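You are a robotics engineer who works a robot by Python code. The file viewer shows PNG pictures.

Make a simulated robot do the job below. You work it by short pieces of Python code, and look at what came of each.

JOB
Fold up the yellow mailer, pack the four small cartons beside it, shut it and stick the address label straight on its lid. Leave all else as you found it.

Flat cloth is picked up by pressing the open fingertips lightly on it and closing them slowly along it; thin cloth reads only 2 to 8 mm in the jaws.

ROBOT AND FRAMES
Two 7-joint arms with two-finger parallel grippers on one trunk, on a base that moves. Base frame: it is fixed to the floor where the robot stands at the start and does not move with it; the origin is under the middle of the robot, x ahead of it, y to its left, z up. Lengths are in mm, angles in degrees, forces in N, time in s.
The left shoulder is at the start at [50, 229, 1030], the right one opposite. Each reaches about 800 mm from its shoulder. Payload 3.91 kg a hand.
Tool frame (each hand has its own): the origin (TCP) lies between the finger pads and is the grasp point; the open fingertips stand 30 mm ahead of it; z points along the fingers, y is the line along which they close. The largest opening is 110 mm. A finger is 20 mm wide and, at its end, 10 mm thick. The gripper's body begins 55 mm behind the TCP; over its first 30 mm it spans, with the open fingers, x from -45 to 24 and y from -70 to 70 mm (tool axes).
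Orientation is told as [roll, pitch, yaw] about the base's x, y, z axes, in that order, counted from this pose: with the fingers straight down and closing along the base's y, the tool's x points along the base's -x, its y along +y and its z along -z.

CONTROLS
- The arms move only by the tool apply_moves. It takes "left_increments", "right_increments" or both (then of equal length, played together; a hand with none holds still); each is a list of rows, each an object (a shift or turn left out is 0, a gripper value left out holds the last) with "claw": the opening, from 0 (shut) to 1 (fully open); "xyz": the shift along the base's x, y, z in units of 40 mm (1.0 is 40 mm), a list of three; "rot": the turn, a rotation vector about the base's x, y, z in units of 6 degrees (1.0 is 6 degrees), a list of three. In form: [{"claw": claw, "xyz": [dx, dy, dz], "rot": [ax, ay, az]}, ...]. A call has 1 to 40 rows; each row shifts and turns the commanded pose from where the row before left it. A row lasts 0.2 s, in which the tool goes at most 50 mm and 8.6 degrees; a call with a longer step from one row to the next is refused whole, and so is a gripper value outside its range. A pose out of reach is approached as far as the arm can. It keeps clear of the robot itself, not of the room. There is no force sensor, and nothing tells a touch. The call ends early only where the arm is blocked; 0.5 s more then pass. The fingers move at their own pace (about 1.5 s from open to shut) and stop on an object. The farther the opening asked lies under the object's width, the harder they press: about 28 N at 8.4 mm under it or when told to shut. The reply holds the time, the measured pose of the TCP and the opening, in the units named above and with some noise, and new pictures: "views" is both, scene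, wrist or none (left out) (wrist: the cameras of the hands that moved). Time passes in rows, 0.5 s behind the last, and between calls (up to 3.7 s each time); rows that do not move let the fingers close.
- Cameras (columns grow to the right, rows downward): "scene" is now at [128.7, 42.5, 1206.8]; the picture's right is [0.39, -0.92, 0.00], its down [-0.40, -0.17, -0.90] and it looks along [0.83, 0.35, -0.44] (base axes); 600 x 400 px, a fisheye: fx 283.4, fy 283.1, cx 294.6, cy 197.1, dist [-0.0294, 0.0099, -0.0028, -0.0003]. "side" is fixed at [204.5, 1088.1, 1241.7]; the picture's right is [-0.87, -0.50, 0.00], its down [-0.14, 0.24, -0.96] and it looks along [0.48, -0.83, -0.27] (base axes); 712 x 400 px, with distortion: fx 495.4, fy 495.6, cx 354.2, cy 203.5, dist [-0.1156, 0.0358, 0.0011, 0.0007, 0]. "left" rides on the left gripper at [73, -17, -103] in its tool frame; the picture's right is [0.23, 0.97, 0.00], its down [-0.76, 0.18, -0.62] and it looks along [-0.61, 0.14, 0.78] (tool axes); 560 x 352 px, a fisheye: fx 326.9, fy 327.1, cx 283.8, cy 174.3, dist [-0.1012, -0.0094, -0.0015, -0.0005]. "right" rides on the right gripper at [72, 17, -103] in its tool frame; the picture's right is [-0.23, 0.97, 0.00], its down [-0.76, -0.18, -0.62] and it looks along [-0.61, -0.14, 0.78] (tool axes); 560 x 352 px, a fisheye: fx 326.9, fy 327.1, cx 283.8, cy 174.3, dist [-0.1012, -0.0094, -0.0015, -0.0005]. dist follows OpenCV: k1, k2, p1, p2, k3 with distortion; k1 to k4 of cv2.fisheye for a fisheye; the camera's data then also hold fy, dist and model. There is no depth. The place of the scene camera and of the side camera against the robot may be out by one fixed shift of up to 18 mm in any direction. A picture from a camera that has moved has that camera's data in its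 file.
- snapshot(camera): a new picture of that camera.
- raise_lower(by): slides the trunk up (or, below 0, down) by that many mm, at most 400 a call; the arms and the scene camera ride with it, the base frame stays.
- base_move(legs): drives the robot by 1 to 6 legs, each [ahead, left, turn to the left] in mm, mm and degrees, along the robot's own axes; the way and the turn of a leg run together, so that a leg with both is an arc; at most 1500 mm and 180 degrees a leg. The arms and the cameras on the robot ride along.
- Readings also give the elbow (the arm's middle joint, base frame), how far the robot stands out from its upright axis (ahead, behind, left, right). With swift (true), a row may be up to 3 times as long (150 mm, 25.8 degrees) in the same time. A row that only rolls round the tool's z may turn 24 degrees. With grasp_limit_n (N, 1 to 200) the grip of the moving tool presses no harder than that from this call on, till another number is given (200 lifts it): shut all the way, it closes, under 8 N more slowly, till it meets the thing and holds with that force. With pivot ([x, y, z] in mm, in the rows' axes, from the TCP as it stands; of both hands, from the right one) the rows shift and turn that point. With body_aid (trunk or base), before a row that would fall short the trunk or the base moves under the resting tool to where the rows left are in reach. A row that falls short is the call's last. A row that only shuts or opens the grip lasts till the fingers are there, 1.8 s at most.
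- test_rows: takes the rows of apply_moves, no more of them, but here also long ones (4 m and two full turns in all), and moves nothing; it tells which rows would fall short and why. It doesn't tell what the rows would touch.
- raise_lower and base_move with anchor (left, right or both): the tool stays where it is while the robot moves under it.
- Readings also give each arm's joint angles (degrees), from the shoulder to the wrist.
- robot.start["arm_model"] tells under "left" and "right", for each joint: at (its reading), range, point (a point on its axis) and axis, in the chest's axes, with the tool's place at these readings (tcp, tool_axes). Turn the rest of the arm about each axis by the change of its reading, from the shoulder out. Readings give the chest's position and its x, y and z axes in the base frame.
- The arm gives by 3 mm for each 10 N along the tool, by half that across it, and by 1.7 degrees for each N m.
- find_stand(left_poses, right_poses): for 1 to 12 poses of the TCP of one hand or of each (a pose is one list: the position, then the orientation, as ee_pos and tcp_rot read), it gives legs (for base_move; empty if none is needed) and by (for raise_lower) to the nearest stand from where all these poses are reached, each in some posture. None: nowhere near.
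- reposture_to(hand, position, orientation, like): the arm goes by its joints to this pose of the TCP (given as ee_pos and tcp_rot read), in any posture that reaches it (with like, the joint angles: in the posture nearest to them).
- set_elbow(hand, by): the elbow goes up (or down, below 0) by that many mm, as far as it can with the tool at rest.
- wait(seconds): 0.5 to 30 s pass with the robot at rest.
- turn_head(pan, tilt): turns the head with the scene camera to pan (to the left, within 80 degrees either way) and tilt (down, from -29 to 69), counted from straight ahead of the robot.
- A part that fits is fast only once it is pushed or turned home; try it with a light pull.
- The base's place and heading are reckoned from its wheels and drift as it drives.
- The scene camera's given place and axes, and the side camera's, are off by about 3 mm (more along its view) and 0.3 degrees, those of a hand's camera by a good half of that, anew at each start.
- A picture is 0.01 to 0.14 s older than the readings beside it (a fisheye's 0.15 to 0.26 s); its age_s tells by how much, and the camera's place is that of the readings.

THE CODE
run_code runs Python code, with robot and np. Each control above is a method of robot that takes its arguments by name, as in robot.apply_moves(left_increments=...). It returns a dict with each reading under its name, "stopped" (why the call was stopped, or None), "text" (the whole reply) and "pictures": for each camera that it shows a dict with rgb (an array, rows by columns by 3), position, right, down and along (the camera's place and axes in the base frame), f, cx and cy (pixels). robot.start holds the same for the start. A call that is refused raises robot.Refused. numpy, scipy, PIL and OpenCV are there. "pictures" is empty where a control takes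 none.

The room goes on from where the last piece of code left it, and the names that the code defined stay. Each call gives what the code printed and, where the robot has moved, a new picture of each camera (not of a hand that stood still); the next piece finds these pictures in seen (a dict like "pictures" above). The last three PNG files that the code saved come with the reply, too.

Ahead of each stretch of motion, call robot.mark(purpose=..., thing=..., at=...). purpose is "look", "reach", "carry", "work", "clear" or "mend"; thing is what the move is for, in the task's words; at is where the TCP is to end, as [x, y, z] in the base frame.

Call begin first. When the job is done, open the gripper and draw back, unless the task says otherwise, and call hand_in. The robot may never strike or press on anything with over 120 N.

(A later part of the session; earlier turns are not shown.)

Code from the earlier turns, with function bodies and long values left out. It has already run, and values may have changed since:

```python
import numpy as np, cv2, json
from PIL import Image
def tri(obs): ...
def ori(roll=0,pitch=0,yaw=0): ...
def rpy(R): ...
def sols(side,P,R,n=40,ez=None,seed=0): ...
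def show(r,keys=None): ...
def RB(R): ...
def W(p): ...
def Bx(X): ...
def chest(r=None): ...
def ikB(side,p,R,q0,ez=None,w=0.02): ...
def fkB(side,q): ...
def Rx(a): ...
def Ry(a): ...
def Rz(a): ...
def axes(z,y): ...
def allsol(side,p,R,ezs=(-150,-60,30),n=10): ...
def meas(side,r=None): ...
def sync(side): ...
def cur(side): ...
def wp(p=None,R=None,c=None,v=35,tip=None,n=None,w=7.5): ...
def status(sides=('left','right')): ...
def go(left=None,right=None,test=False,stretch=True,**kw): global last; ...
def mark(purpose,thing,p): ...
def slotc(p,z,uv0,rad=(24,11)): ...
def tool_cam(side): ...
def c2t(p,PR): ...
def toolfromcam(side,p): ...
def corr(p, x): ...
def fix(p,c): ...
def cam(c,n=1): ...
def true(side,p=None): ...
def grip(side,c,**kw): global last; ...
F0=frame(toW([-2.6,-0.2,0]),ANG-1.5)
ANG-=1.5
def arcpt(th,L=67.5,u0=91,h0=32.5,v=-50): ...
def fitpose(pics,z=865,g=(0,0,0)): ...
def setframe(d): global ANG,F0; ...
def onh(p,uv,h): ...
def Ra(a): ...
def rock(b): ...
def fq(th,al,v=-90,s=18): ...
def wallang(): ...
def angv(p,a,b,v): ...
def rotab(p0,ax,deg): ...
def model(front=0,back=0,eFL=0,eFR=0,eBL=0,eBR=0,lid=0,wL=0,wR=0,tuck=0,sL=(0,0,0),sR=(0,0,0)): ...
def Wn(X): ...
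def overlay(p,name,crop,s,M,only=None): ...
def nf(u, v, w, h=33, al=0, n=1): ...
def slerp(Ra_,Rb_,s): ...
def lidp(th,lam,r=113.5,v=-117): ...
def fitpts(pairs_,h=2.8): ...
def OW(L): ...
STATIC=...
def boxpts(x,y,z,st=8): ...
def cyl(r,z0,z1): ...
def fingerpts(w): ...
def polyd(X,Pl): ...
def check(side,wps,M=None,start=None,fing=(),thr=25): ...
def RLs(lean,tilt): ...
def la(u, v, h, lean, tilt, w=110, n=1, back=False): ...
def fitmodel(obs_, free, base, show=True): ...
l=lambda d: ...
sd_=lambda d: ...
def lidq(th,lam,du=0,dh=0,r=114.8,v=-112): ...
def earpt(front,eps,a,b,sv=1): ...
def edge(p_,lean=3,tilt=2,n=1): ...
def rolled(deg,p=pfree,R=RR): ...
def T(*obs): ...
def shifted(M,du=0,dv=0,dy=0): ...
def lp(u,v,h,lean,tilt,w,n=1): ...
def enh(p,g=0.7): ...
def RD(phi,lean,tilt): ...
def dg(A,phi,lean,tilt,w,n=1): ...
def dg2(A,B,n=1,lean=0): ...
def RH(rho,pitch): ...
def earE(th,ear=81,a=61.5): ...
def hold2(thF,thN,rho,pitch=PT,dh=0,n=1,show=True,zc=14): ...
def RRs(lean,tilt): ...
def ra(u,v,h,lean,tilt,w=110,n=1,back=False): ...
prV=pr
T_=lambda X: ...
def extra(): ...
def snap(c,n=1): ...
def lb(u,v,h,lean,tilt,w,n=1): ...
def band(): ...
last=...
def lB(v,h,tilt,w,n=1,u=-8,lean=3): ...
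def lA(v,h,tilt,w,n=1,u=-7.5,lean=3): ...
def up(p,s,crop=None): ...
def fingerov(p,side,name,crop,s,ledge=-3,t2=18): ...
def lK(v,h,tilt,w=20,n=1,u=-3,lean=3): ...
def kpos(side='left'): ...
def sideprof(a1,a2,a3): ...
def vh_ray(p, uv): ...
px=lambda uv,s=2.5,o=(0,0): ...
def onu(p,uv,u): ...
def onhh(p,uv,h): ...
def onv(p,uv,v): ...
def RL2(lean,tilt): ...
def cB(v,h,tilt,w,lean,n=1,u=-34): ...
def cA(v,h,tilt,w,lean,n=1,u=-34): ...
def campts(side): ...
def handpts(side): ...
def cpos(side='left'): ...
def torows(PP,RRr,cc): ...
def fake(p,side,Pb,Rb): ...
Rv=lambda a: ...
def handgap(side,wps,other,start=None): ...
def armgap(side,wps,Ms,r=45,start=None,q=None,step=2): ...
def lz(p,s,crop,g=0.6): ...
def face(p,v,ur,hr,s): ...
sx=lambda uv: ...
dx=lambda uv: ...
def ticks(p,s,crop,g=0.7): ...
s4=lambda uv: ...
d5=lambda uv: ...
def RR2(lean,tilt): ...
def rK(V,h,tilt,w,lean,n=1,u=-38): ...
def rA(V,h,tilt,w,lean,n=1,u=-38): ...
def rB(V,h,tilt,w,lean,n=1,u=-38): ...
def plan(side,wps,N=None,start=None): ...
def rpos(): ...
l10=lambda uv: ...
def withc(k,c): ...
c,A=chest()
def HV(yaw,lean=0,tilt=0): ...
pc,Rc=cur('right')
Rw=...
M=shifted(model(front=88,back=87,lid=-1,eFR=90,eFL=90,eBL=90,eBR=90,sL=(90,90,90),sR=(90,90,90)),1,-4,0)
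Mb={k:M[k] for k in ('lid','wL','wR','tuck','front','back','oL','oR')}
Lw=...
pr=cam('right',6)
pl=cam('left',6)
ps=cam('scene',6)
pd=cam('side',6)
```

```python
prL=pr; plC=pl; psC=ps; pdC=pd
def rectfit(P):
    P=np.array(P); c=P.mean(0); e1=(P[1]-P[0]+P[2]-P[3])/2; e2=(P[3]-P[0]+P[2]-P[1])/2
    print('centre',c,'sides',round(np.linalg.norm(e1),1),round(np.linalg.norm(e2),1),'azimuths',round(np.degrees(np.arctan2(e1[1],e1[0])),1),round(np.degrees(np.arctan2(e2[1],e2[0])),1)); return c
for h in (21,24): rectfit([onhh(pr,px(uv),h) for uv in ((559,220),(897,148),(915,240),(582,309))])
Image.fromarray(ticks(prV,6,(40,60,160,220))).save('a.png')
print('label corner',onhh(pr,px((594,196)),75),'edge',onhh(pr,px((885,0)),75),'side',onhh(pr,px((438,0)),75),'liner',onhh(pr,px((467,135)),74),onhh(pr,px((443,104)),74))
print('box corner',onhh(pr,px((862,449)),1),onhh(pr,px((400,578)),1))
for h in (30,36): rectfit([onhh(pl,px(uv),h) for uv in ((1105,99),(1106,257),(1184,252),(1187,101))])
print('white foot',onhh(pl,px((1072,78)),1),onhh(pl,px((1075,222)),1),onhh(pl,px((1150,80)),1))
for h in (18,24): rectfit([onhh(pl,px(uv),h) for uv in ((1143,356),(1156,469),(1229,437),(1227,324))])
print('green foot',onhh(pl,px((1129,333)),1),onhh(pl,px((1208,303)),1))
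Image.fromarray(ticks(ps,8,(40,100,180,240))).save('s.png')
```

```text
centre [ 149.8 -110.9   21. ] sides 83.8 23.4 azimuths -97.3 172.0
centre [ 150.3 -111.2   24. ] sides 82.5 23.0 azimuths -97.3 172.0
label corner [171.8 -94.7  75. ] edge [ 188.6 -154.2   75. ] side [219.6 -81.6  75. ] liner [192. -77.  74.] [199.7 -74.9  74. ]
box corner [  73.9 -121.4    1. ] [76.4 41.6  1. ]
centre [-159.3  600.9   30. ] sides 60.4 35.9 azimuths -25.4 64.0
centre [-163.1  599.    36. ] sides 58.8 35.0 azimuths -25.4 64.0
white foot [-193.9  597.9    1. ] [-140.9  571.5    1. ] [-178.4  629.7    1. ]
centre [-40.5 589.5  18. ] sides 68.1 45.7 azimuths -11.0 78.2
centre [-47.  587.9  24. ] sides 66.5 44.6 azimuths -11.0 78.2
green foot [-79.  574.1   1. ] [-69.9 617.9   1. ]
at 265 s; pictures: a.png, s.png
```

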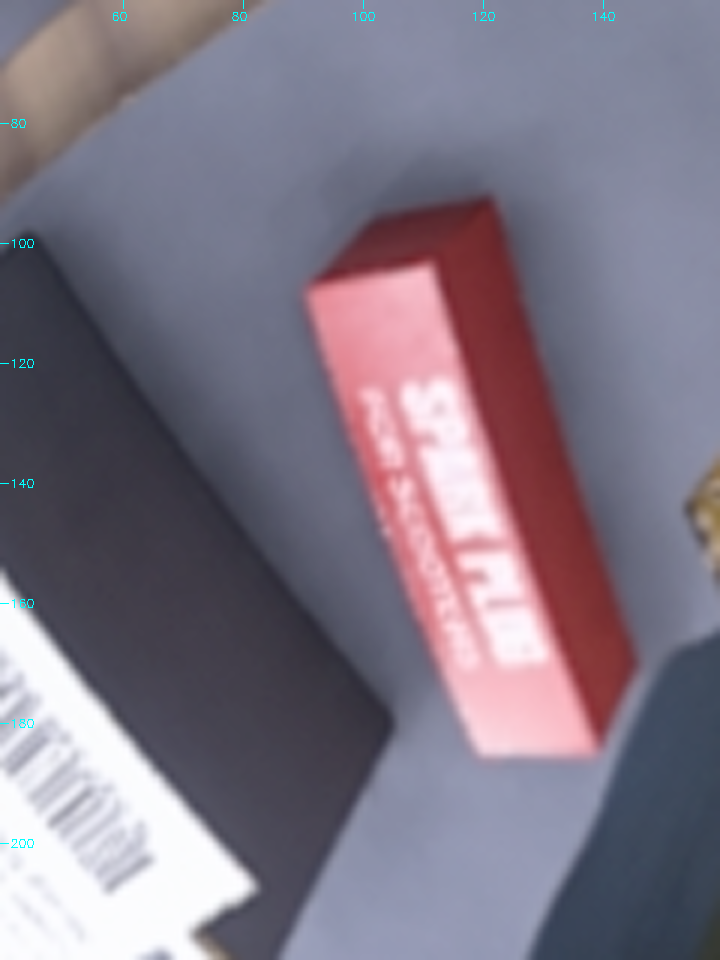

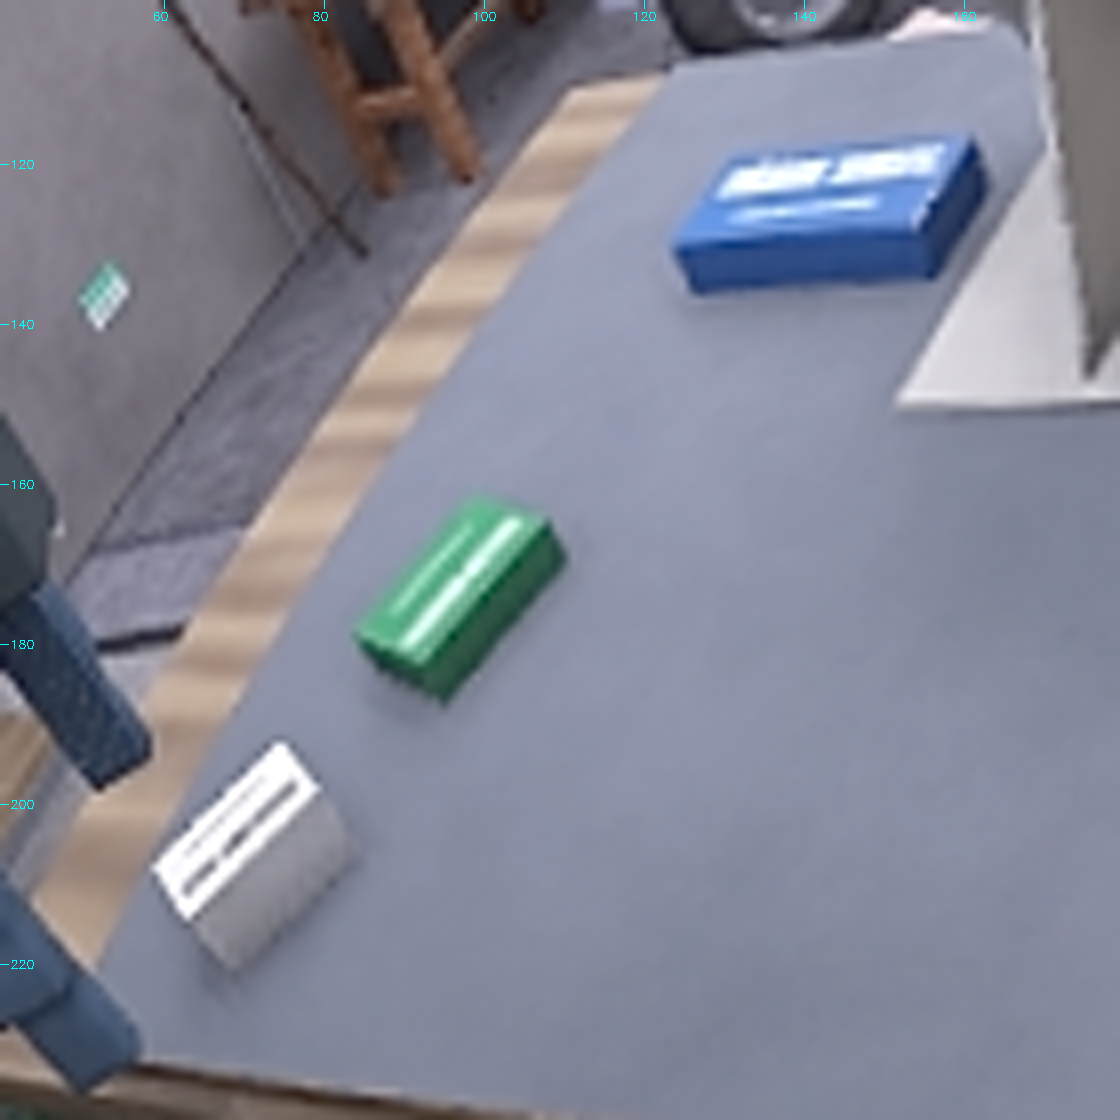

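```python
Image.fromarray(ticks(ps,6,(220,70,460,230))).save('s.png')
d6=lambda uv:px(uv,6,(230,110))
obs=[(pr,None,(74.5,-114.8,1),px((862,449))),(pd,None,(74,114.8,1),d6((228,892))),(pd,None,(-74,114.8,1),d6((668,936))),(pd,None,(74,114.8,70),d6((214,698))),(pd,None,(71,-106.5,71),d6((455,516))),
     (ps,'back',3,(268.6,205.6)),(ps,'back',0,(383.5,216.8))]
o=fitmodel(obs,dict(du=0,dv=0,dy=0),dict(front=88,back=87))
RG=HV(-7.3,-15)
mark('reach','red carton (spark plug)',[144.5,-110,34])
go(right=[wp([141,-108,68],RG,n=1.5),wp([144,-109.2,35],n=2.2),wp([144,-109.2,33.5],n=0.8)]); grip('right',77); extra()
pr=cam('right',2); Image.fromarray(up(enh(pr),2)).save('r.png')
```

```text
{'du': 0.6, 'dv': -5.5, 'dy': -0.5} res [-0.5 -0.   0.3 -0.2 -0.2  0.2  0.9 -1.4  1.1 -0.4  1.1 -1.  -0.6 -0.2]
t 265.9 5 rows
right tcp [ 145.1 -111.2   34.9] err [ 1.1 -2.   1.4] rot err [-0.   0.4  0.3] w 108.2 q [  94.   16. -124.   51.  -77.   58.   48.] elb [-141. -256.  324.]
t 267.2 None
right tcp [ 144.6 -111.2   35. ] err [ 0.6 -2.   1.5] rot err [-0.   0.4  0.3] w 84.1 q [  94.   16. -124.   51.  -77.   58.   48.] elb [-144. -256.  322.]
extra: [] []
at 267 s; pictures: scene, right, side, s.png, r.png
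```

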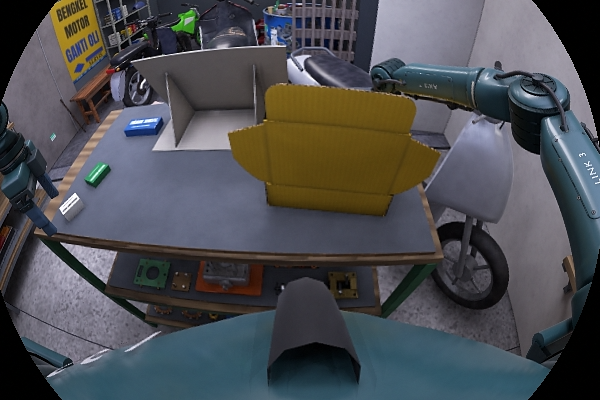

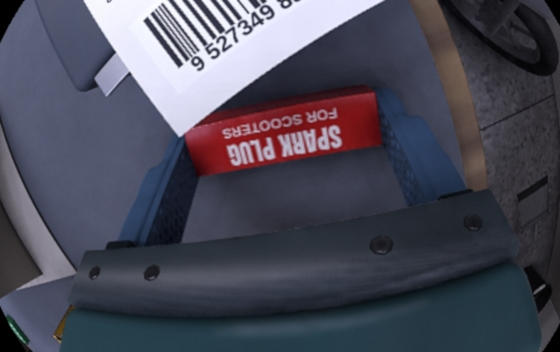

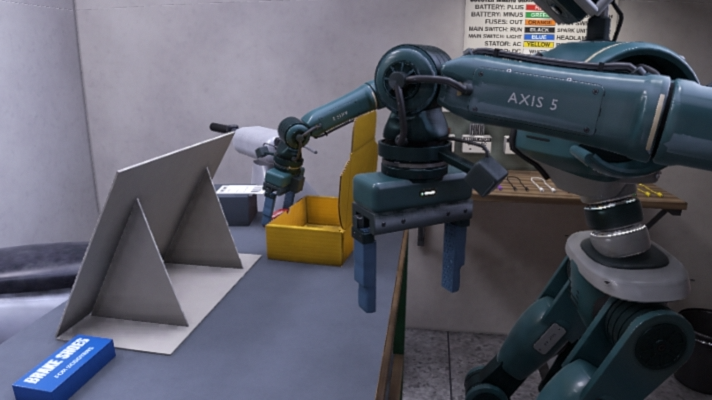

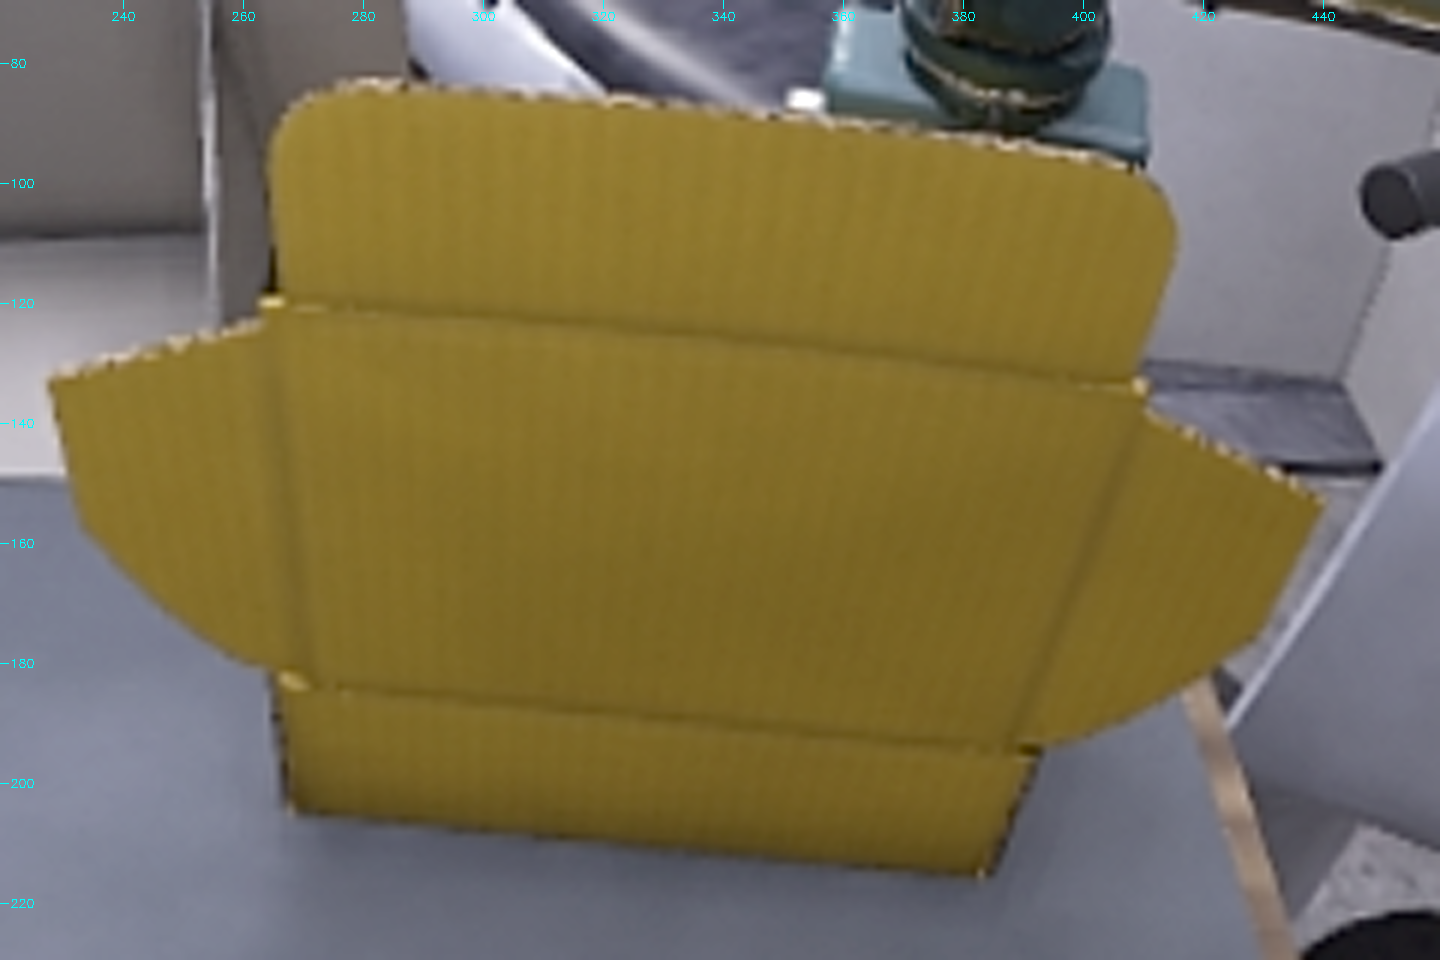

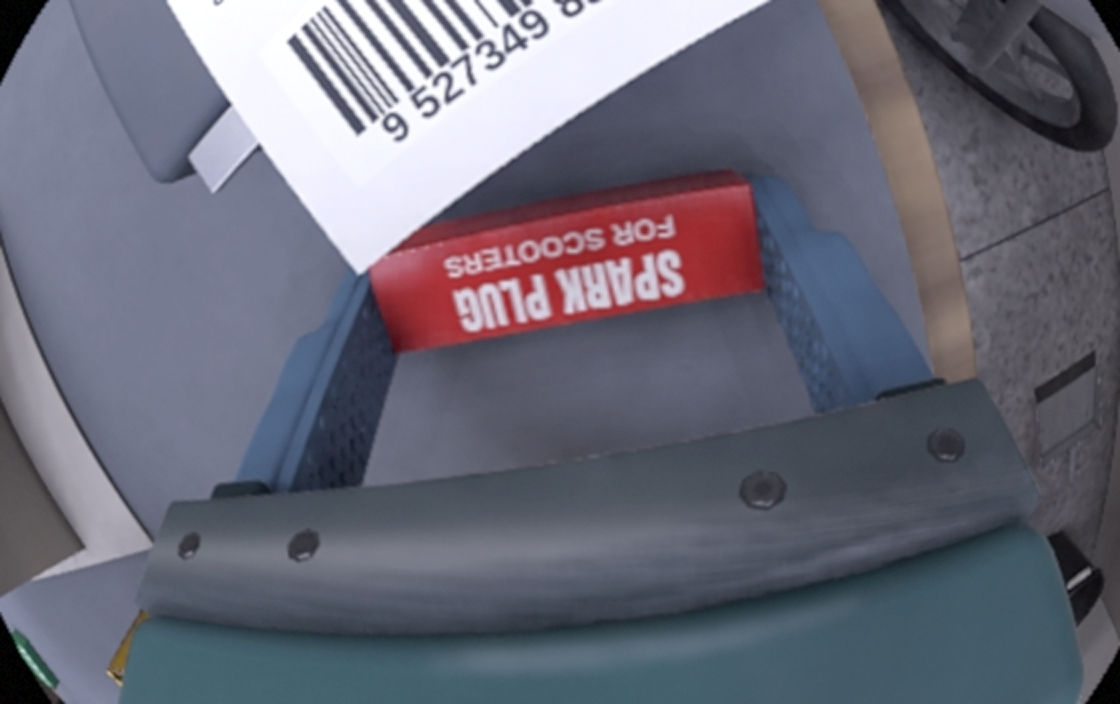

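```python
prL2=cam('right',6)
setframe([o['du'],o['dv'],o['dy']])
M=model(front=88,back=87,lid=0,eFR=90,eFL=90,eBL=90,eBR=90,sL=(90,90,90),sR=(90,90,90))
Mb={k:M[k] for k in ('lid','wL','wR','tuck','front','back','oL','oR','iR','iL')}
pc,Rc=cur('right'); print(pc)
Rw=[wp(pc+[-9,0,38],n=1.8),wp(pc+[-25,2,85],HV(2,-15),n=2),wp([60,-86,132],HV(50,-15),n=6),wp([8,-77,118],HV(88,-15),n=5),wp([2.5,-76,70],HV(90,-15),n=2),wp([2,-76,37],n=2),wp([2,-76,35.3],n=1)]
check('right',Rw,Mb,fing=('front','back','iR'),thr=30); armgap('right',Rw,Mb,r=38); go(right=Rw,test=True);
```

```text
[ 144.3 -102.4   33.5]
right 20 rows {'label': (26.5, 0), 'f:label': (28.4, 1), 'lid': (10.1, 20), 'wR': (9.8, 20), 'tuck': (19.6, 16), 'front': (12.8, 20), 'f:front': (16.4, 20), 'back': (15.3, 20), 'f:back': (20.9, 20), 'oR': (10.0, 20), 'iR': (11.8, 20), 'f:iR': (12.5, 20), 'hmin': (79.9, 0), 'f:hmin': (1.9, 0)}
forearm {'wR': (34.8, 20)} q end [  94.   35. -114.   86.  -75.   57.  -37.]
20 rows; every row is in reach
at 267 s; pictures: scene, side
```

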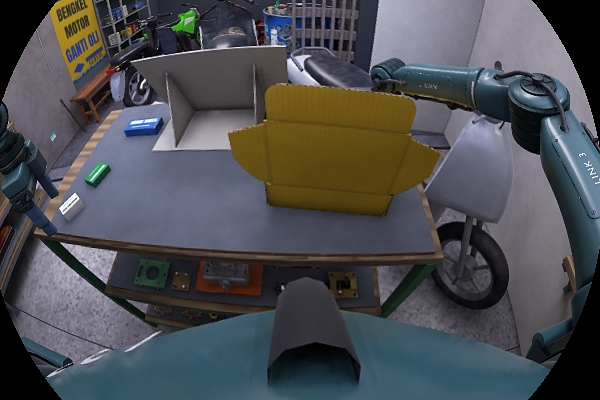

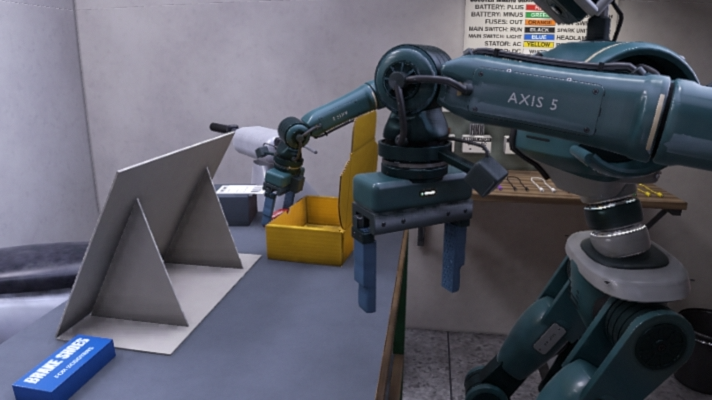

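```python
LEAD=0
mark('carry','red carton (spark plug)',[2,-76,35.3])
go(right=Rw); extra()
pr=cam('right',3); Image.fromarray(up(enh(pr),2.5)).save('r.png')
```

```text
t 271.5 20 rows
right tcp [  2.7 -76.5  35.1] err [ 0.7 -0.5 -0.2] rot err [-0.5  0.3  0.6] w 76.2 q [  94.   35. -113.   86.  -76.   58.  -38.] elb [-166. -352.  325.]
extra: [] []
at 272 s; pictures: scene, right, side, r.png
```

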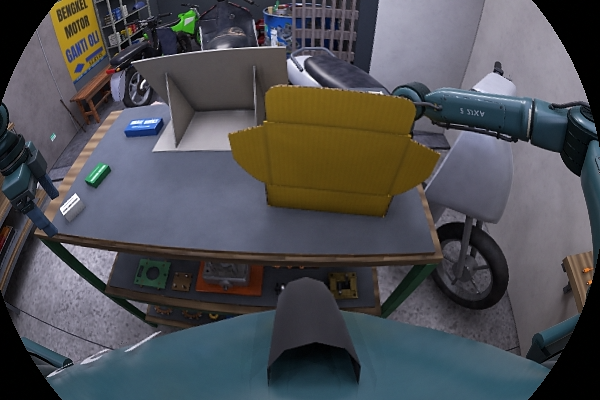

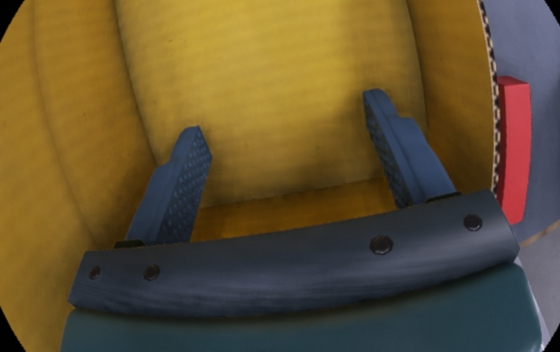

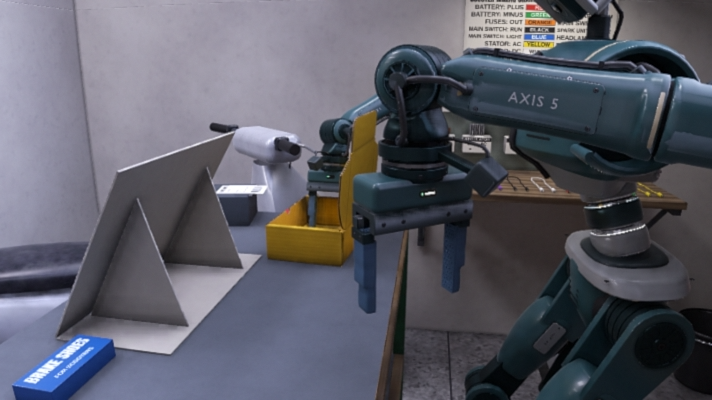

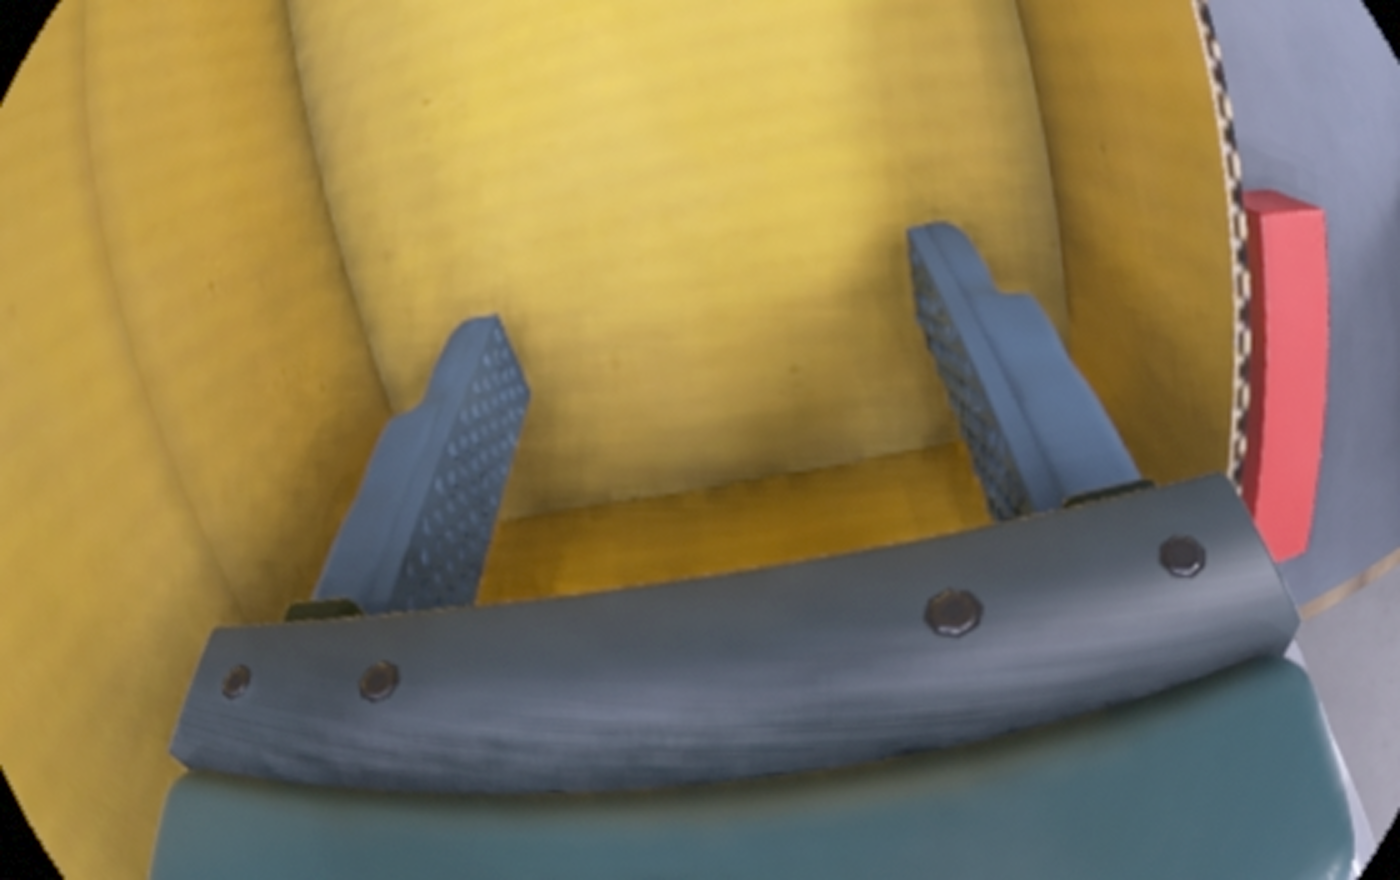

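```python
st=[W(pc),RB(Rc),77.0]
PP,RRr,cc=plan('right',Rw,start=st); rows=torows(PP,RRr,cc); print([r_.get('claw') for r_ in rows])
car=np.array([[a,b,c_] for a in (-6,17.5) for b in (-42,42) for c_ in (-33.5,-10.5)])  # carton about the TCP, level axes
for i in range(9):
    Rr=F0[1]@RRr[i]@Rc.T@Rz(-6.8); X=Bx(PP[i])+car@Rr.T; print(i,Bx(PP[i]),'carton u',X[:,0].min().round(),X[:,0].max().round(),'h',X[:,2].min().round(),X[:,2].max().round())
pr=cam('right',6); pd=cam('side',6); ps=cam('scene',6)
for h in (24,): print([onhh(pr,px(uv),h) for uv in ((1262,210),(1325,208),(1305,553),(1275,562))], onhh(pr,px((1275,190)),1))
Image.fromarray(np.concatenate([ticks(pdC,8,(205,170,365,275)),ticks(pd,8,(205,170,365,275))])).save('d.png')
print(onhh(pr,px((283,0)),3),onhh(pr,px((385,400)),3),onhh(pr,px((1018,0)),3),onhh(pr,px((1066,300)),3),onhh(pr,px((510,519)),3),onhh(pr,px((955,442)),3))
```

```text
[None, None, None, None, None, None, None, None, None, None, None, None, None, None, None, None, None, None, None, None]
0 [ 144.3 -102.4   33.5] carton u 133.0 167.0 h 0.0 23.0
1 [ 139.9 -102.6   53.9] carton u 129.0 162.0 h 20.0 43.0
2 [ 134.2 -102.4   75.8] carton u 124.0 156.0 h 42.0 65.0
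3 [ 126.5 -101.6  104.1] carton u 119.0 145.0 h 71.0 94.0
4 [ 117.9 -100.1  119.3] carton u 110.0 138.0 h 86.0 109.0
5 [108.9 -98.1 123.4] carton u 95.0 134.0 h 90.0 113.0
6 [ 99.4 -95.7 126.6] carton u 80.0 130.0 h 93.0 116.0
7 [ 89.5 -93.2 129.1] carton u 65.0 124.0 h 96.0 119.0
8 [ 79.3 -90.7 130.8] carton u 50.0 118.0 h 97.0 120.0
[array([113.1, -59.3,  24. ]), array([133.9, -59.3,  24. ]), array([ 135.7, -143.2,   24. ]), array([ 124.4, -142.5,   24. ])] [135.  -59.9   1. ]
[-72.1  22.7   3. ] [-71.1 -73.7   3. ] [ 72.9 -17.7   3. ] [ 72.9 -79.2   3. ] [ -51.1 -106.7    3. ] [  46.  -105.8    3. ]
at 272 s; pictures: d.png
```

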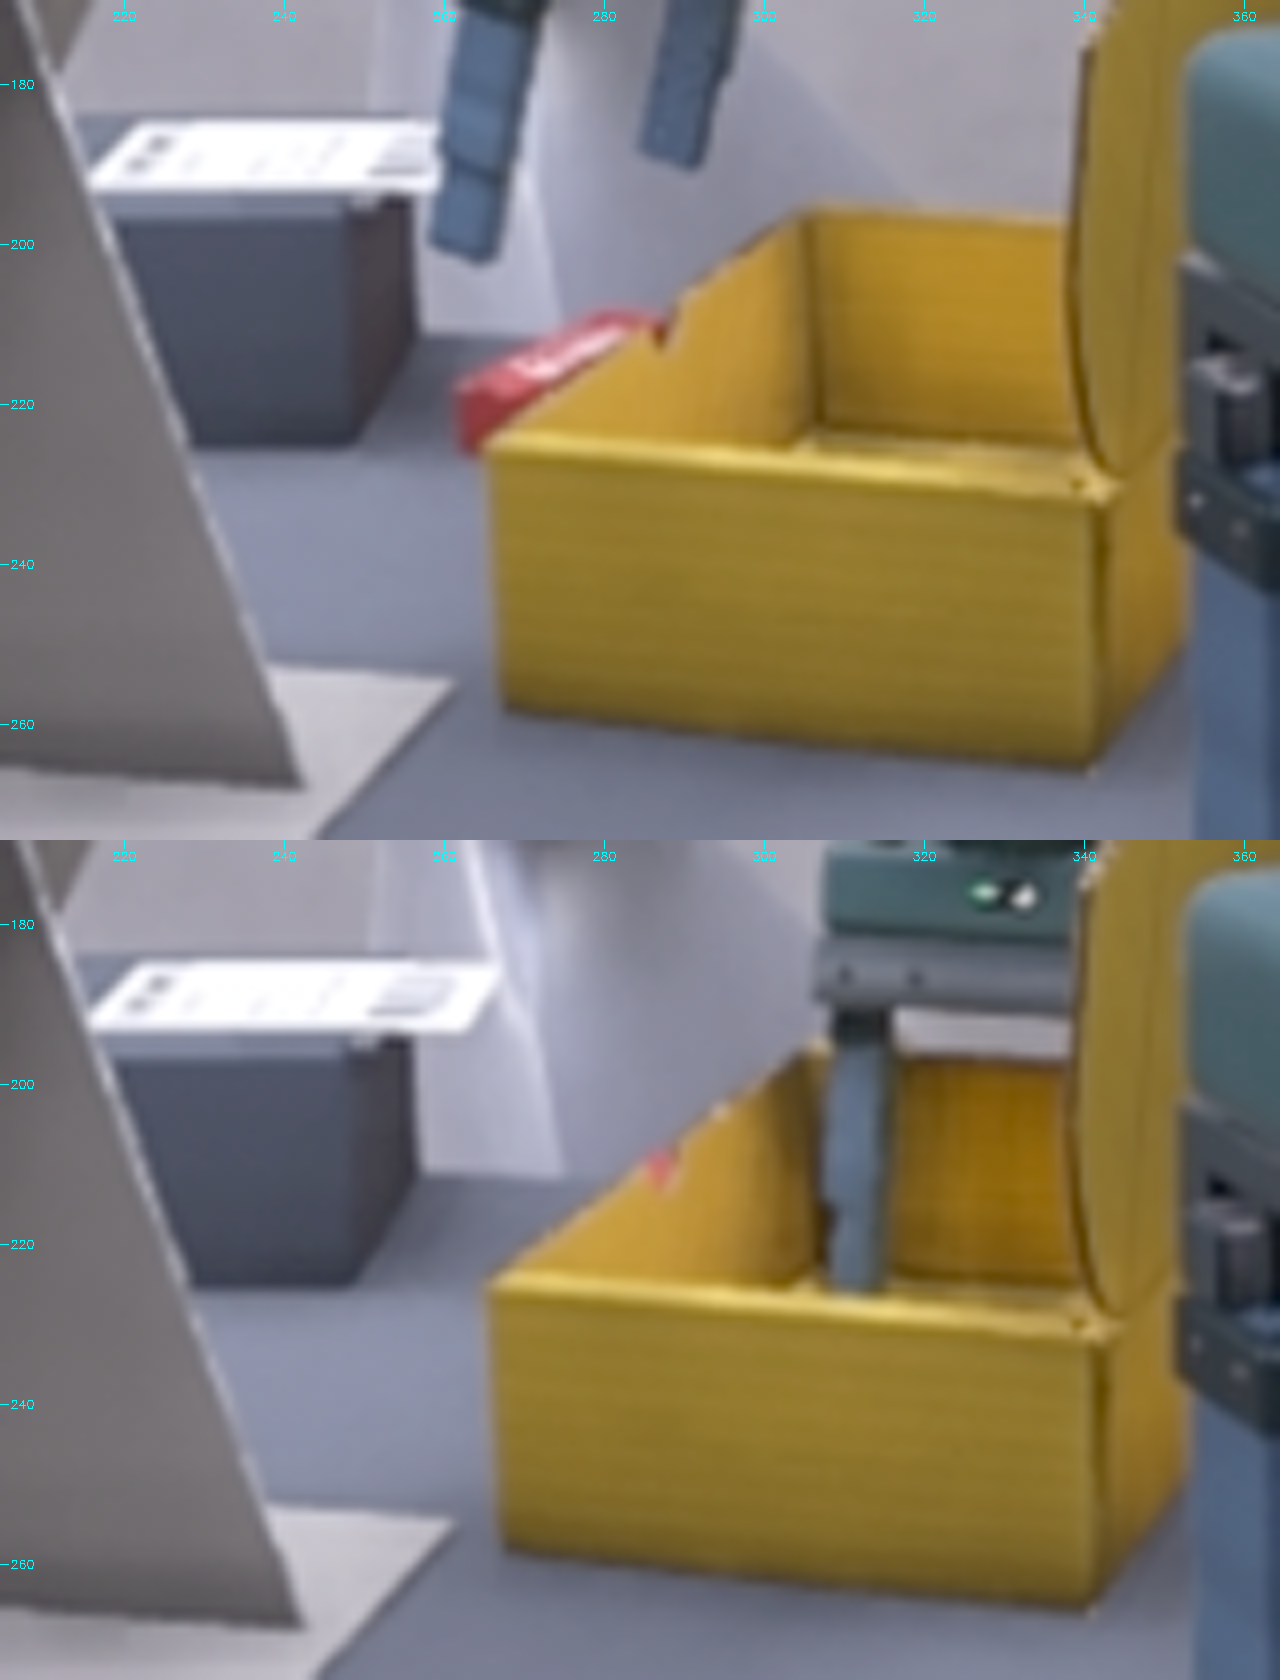

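```python
Rw=[wp([4,-77,80],n=1.6),wp([12,-79,114],HV(84,-14),c=90,n=1.6),wp([65,-90,120],HV(42,-11),c=108,n=5.2),wp([113,-99,98],HV(0.5,-8),n=5.2),wp([116,-100,80],n=1.2),wp([116,-100,78],n=1.3)]
check('right',Rw,Mb,fing=('front','back','iR','oR'),thr=30)
mark('mend','red carton (spark plug)',[116,-100,78])
go(right=Rw); extra()
pr=cam('right',4); Image.fromarray(ticks(pr,2.5,(0,0,560,352))).save('r.png')
```

```text
right 17 rows {'lid': (10.1, 0), 'wR': (9.8, 0), 'tuck': (22.7, 3), 'front': (12.8, 0), 'f:front': (11.2, 12), 'back': (15.3, 0), 'f:back': (20.9, 0), 'oR': (10.0, 0), 'f:oR': (16.5, 6), 'iR': (11.8, 0), 'f:iR': (12.5, 0), 'hmin': (81.7, 0), 'f:hmin': (3.7, 0)}
t 275.3 17 rows
right tcp [ 115.5 -100.2   78.6] err [-0.5 -0.2  0.6] rot err [0.2 0.5 0.4] w 107.7 q [  98.   20. -120.   56.  -72.   66.   40.] elb [-144. -268.  348.]
extra: [] []
at 275 s; pictures: scene, right, side, r.png
```

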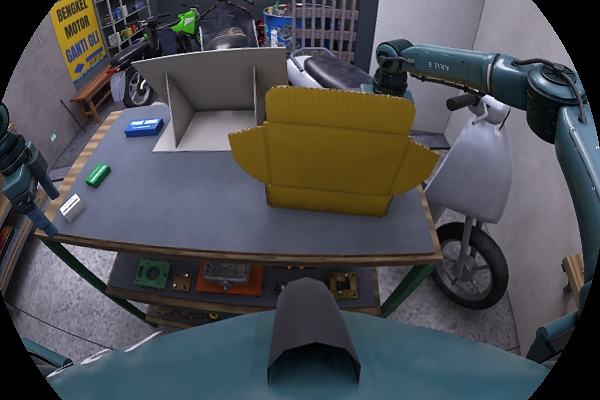

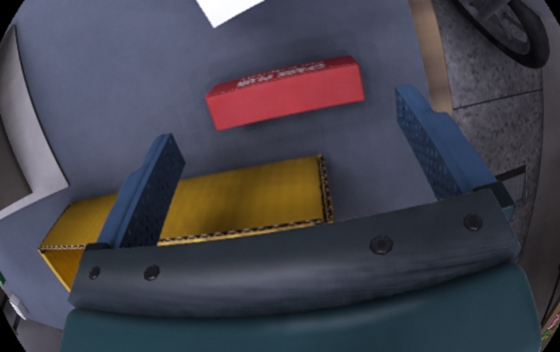

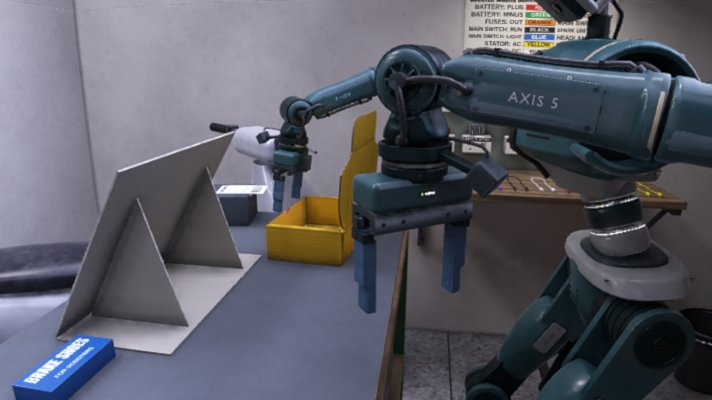

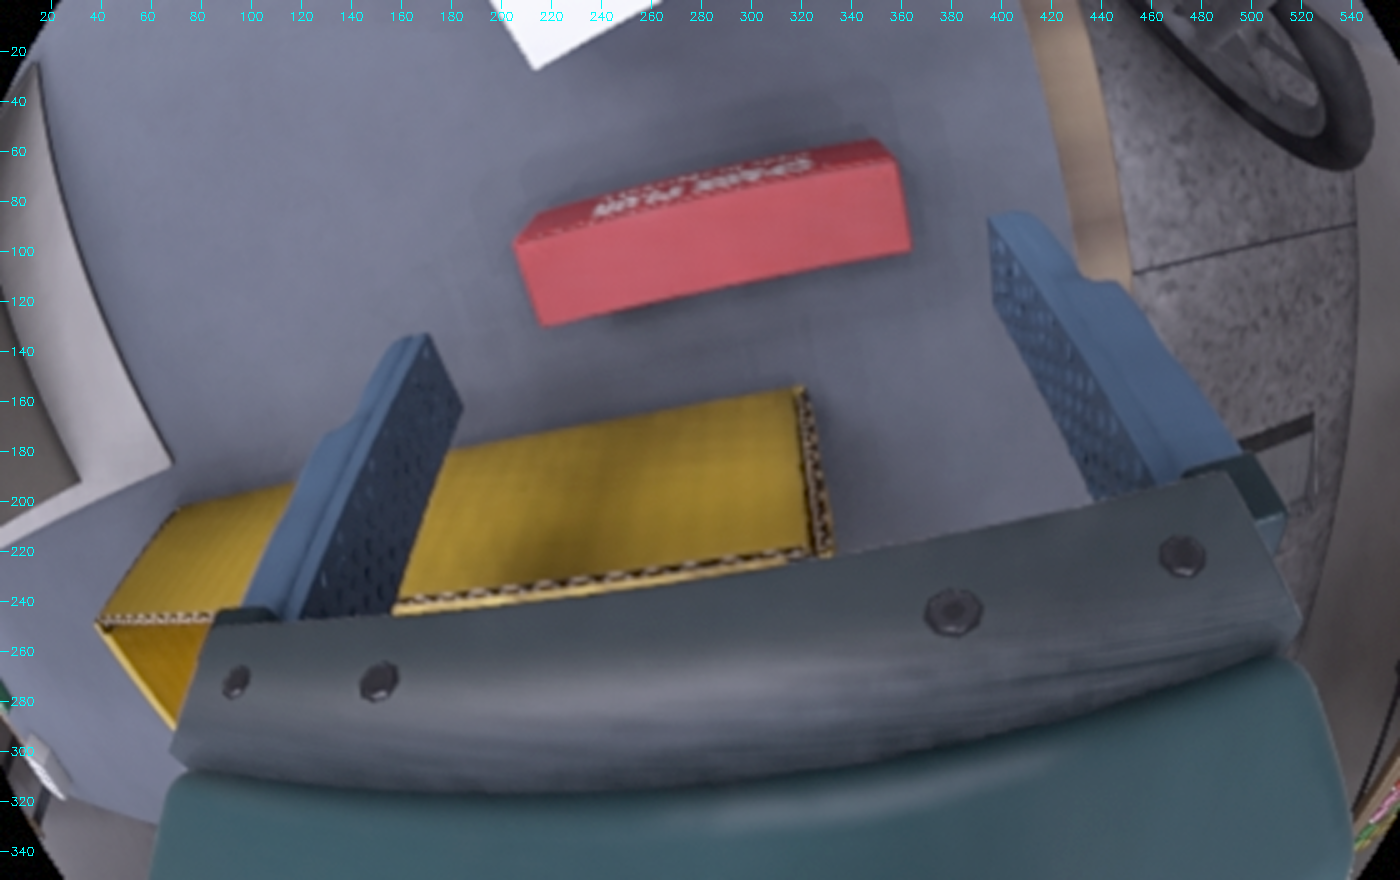

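```python
print(rectfit([onhh(pr,px(uv),24) for uv in [(514,243),(895,160),(911,251),(542,326)]]))
print([np.round(onhh(pr,px(uv),24),1) for uv in [(514,243),(895,160),(911,251),(542,326)]])
status()
```

```text
centre [ 124.7 -101.1   24. ] sides 82.6 20.5 azimuths -88.7 -178.4
[ 124.7 -101.1   24. ]
[array([134. , -59.5,  24. ]), array([ 136. , -142.1,   24. ]), array([ 115.4, -142.7,   24. ]), array([113.6, -60. ,  24. ])]
left tcp [-254.8  481.3  164.3] err [ 0.  -2.  -5.7] rot err [-0.3  0.4  0.1] w 90.0 q [ 78.  92. -71. 115.  94. -96. -34.] elb [-544.  542.  318.]
right tcp [ 115.5 -100.2   78.6] err [-0.5 -0.2  0.6] rot err [0.2 0.5 0.4] w 107.7 q [  98.   20. -120.   56.  -72.   66.   40.] elb [-144. -268.  348.]
at 275 s; pictures: none, as the robot has not moved
```

```python
from PIL import Image
pr=snap('right',3); ps=snap('scene',3); pd=snap('side',3)
Image.fromarray(up(enh(pr,0.8),2.5)).save('a.png')
Image.fromarray(up(enh(ps,0.8),2.2)).save('b.png')
Image.fromarray(up(enh(pd,0.8),2.0)).save('c.png')
print(STATIC)
```

```text
{'signboard': array([[ 858.4,  406.3, 1108. ],
       [ 731.7,  744.2, 1108. ],
       [ 870.4,  788.4,  864. ],
       [ 997.6,  450.8,  864. ]]), 'gusR': array([[ 805.3,  463.6,  866. ],
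       [ 858.4,  481.8, 1055. ],
       [ 969.1,  525.6,  866. ]]), 'gusL': array([[ 729.9,  664.1,  866. ],
       [ 783. ,  682.3, 1055. ],
       [ 893.7,  726.1,  866. ]]), 'label': array([[ 945.4,  230.9,  937. ],
       [ 987.8,  161.9,  937. ],
       [1086.4,  221.2,  937. ],
       [1044.9,  288.3,  937. ]]), 'dispF': array([[ 965.8,  262.3,  934. ],
       [1026.8,  162.2,  934. ],
       [1026.8,  162.2,  863. ],
       [ 965.8,  262.3,  863. ]]), 'dispL': array([[ 965.8,  262.3,  934. ],
       [1078.9,  331. ,  934. ],
       [1078.9,  331. ,  863. ],
       [ 965.8,  262.3,  863. ]]), 'bar': array([[ 968.1,   54.7, 1028. ],
       [1220.4, -104.3, 1028. ],
       [1220.4, -104.3,  988. ],
       [ 968.1,   54.7,  988. ]])}
at 275 s; pictures: a.png, b.png, c.png
```

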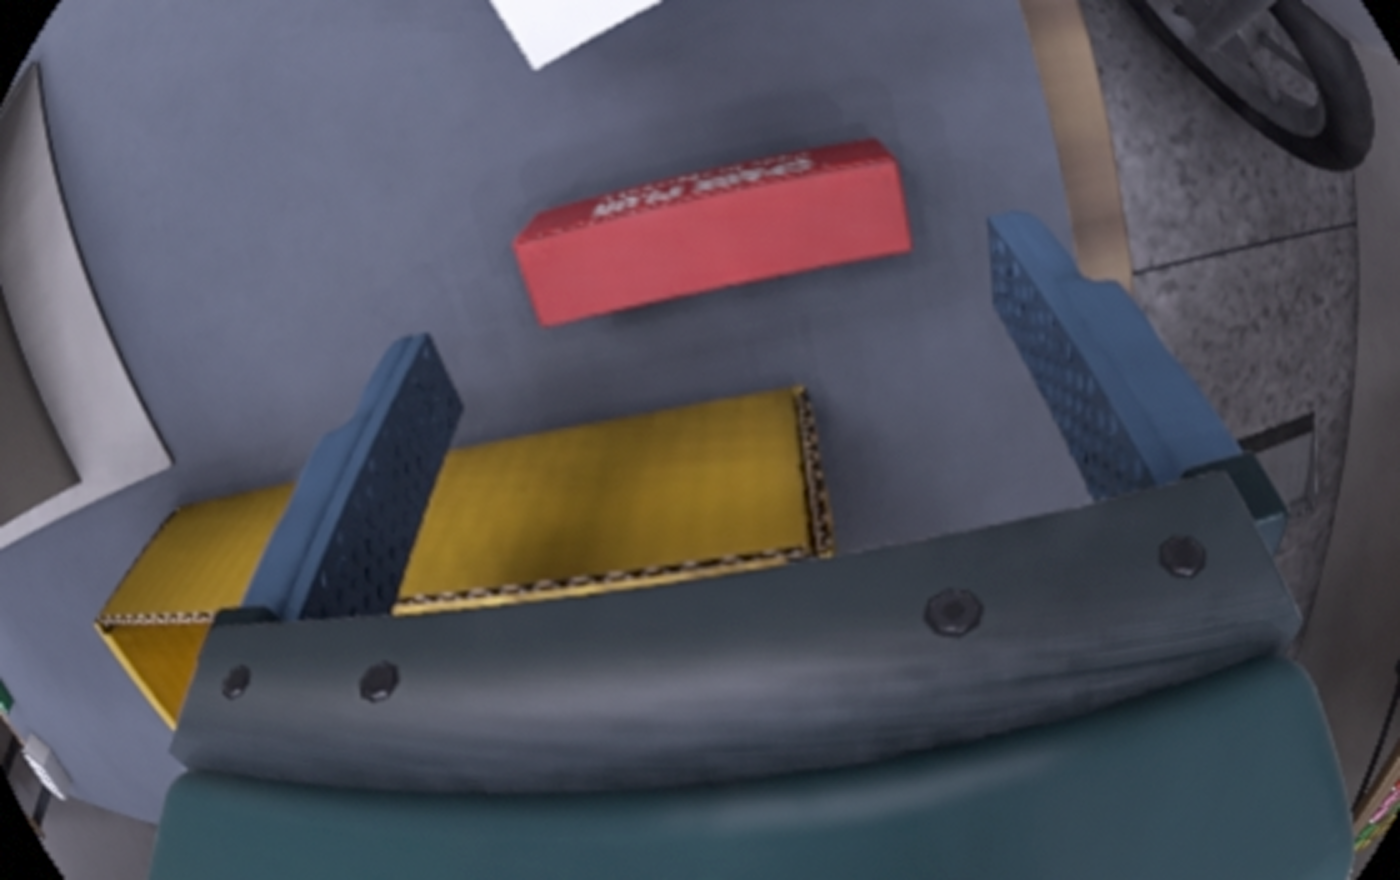

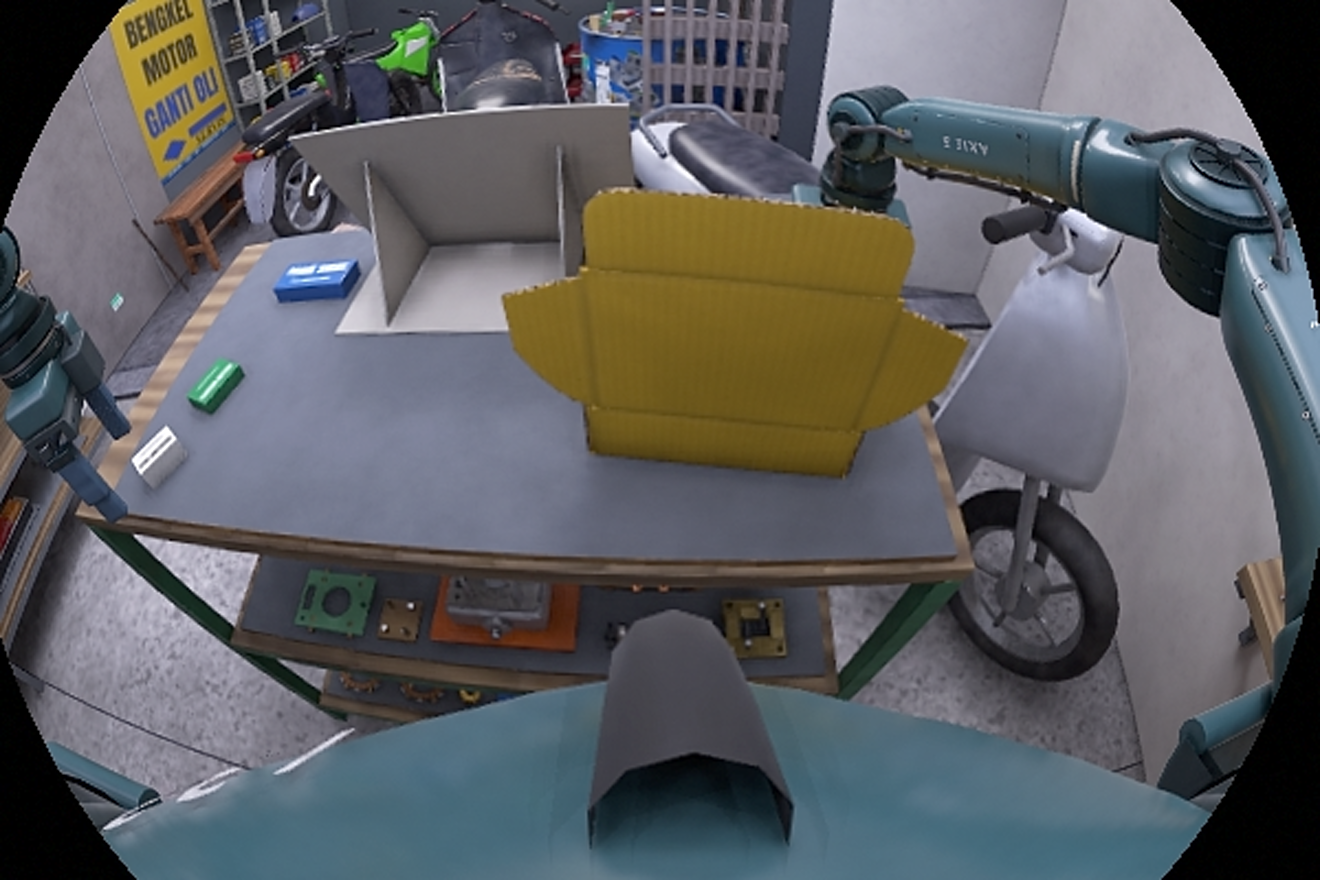

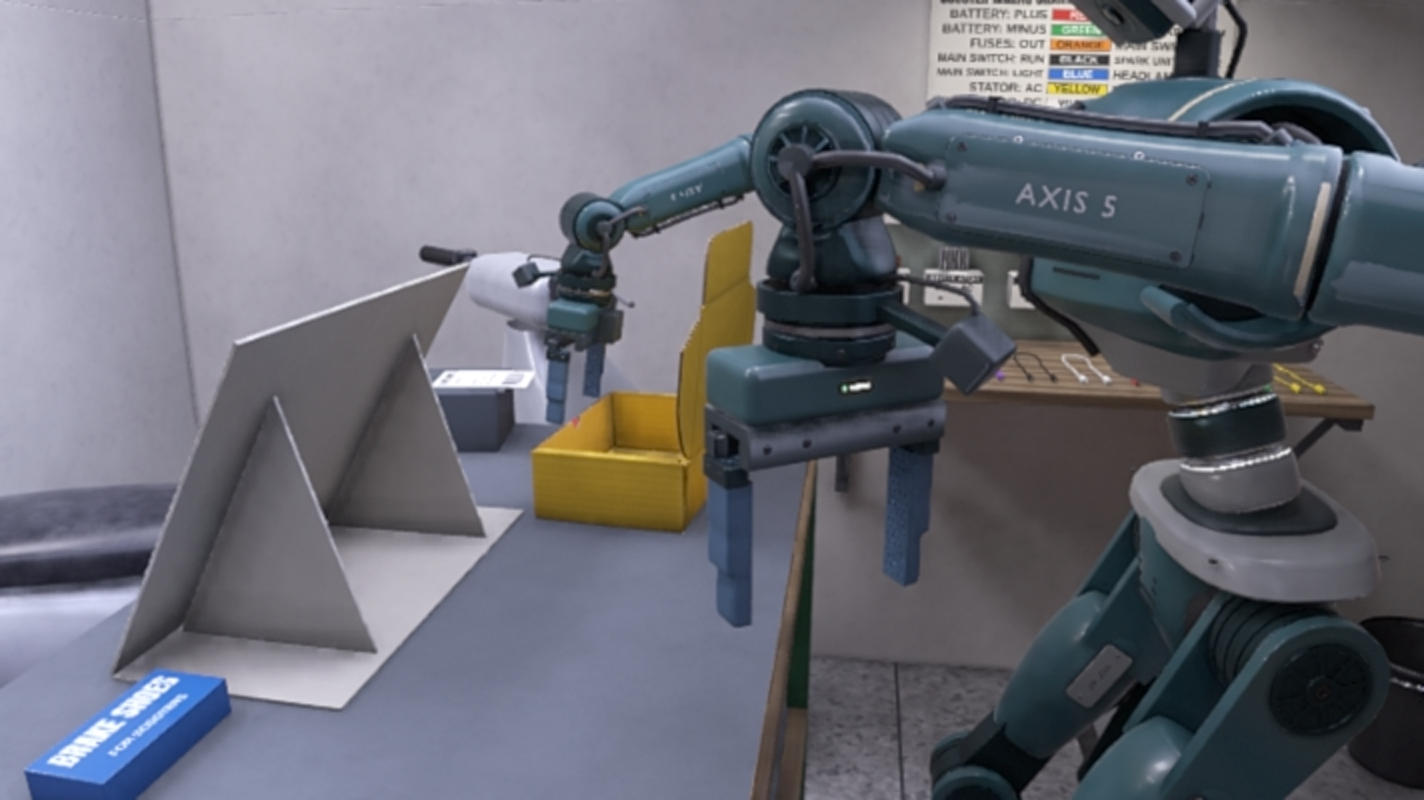

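```python
Rg=HV(1.3,-8)
w=[wp([121,-101,45],Rg,108,v=25),wp([121.5,-101,33.2],Rg,108,v=12)]
check('right',w,Mb,fing=('front','oR'))
mark('reach','red carton',[121.5,-101,33.2])
go(right=w)
grip('right',0)
pr=snap('right',2)
Image.fromarray(up(enh(pr,0.8),2.5)).save('a.png')
```

```text
right 3 rows {'front': (17.5, 3), 'oR': (18.9, 3), 'iR': (21.3, 3), 'hmin': (84.0, 3), 'f:hmin': (2.1, 3)}
t 276.4 3 rows
right tcp [ 123.3 -104.3   34.2] err [ 1.8 -3.3  1. ] rot err [0.2 0.4 0.1] w 107.7 q [  94.   17. -123.   51.  -70.   62.   37.] elb [-140. -254.  328.]
t 277.5 None
right tcp [ 123.3 -104.4   34.2] err [ 1.8 -3.4  1. ] rot err [0.2 0.4 0.1] w 83.7 q [  94.   17. -123.   51.  -70.   62.   37.] elb [-140. -254.  328.]
at 278 s; pictures: scene, right, side, a.png
```

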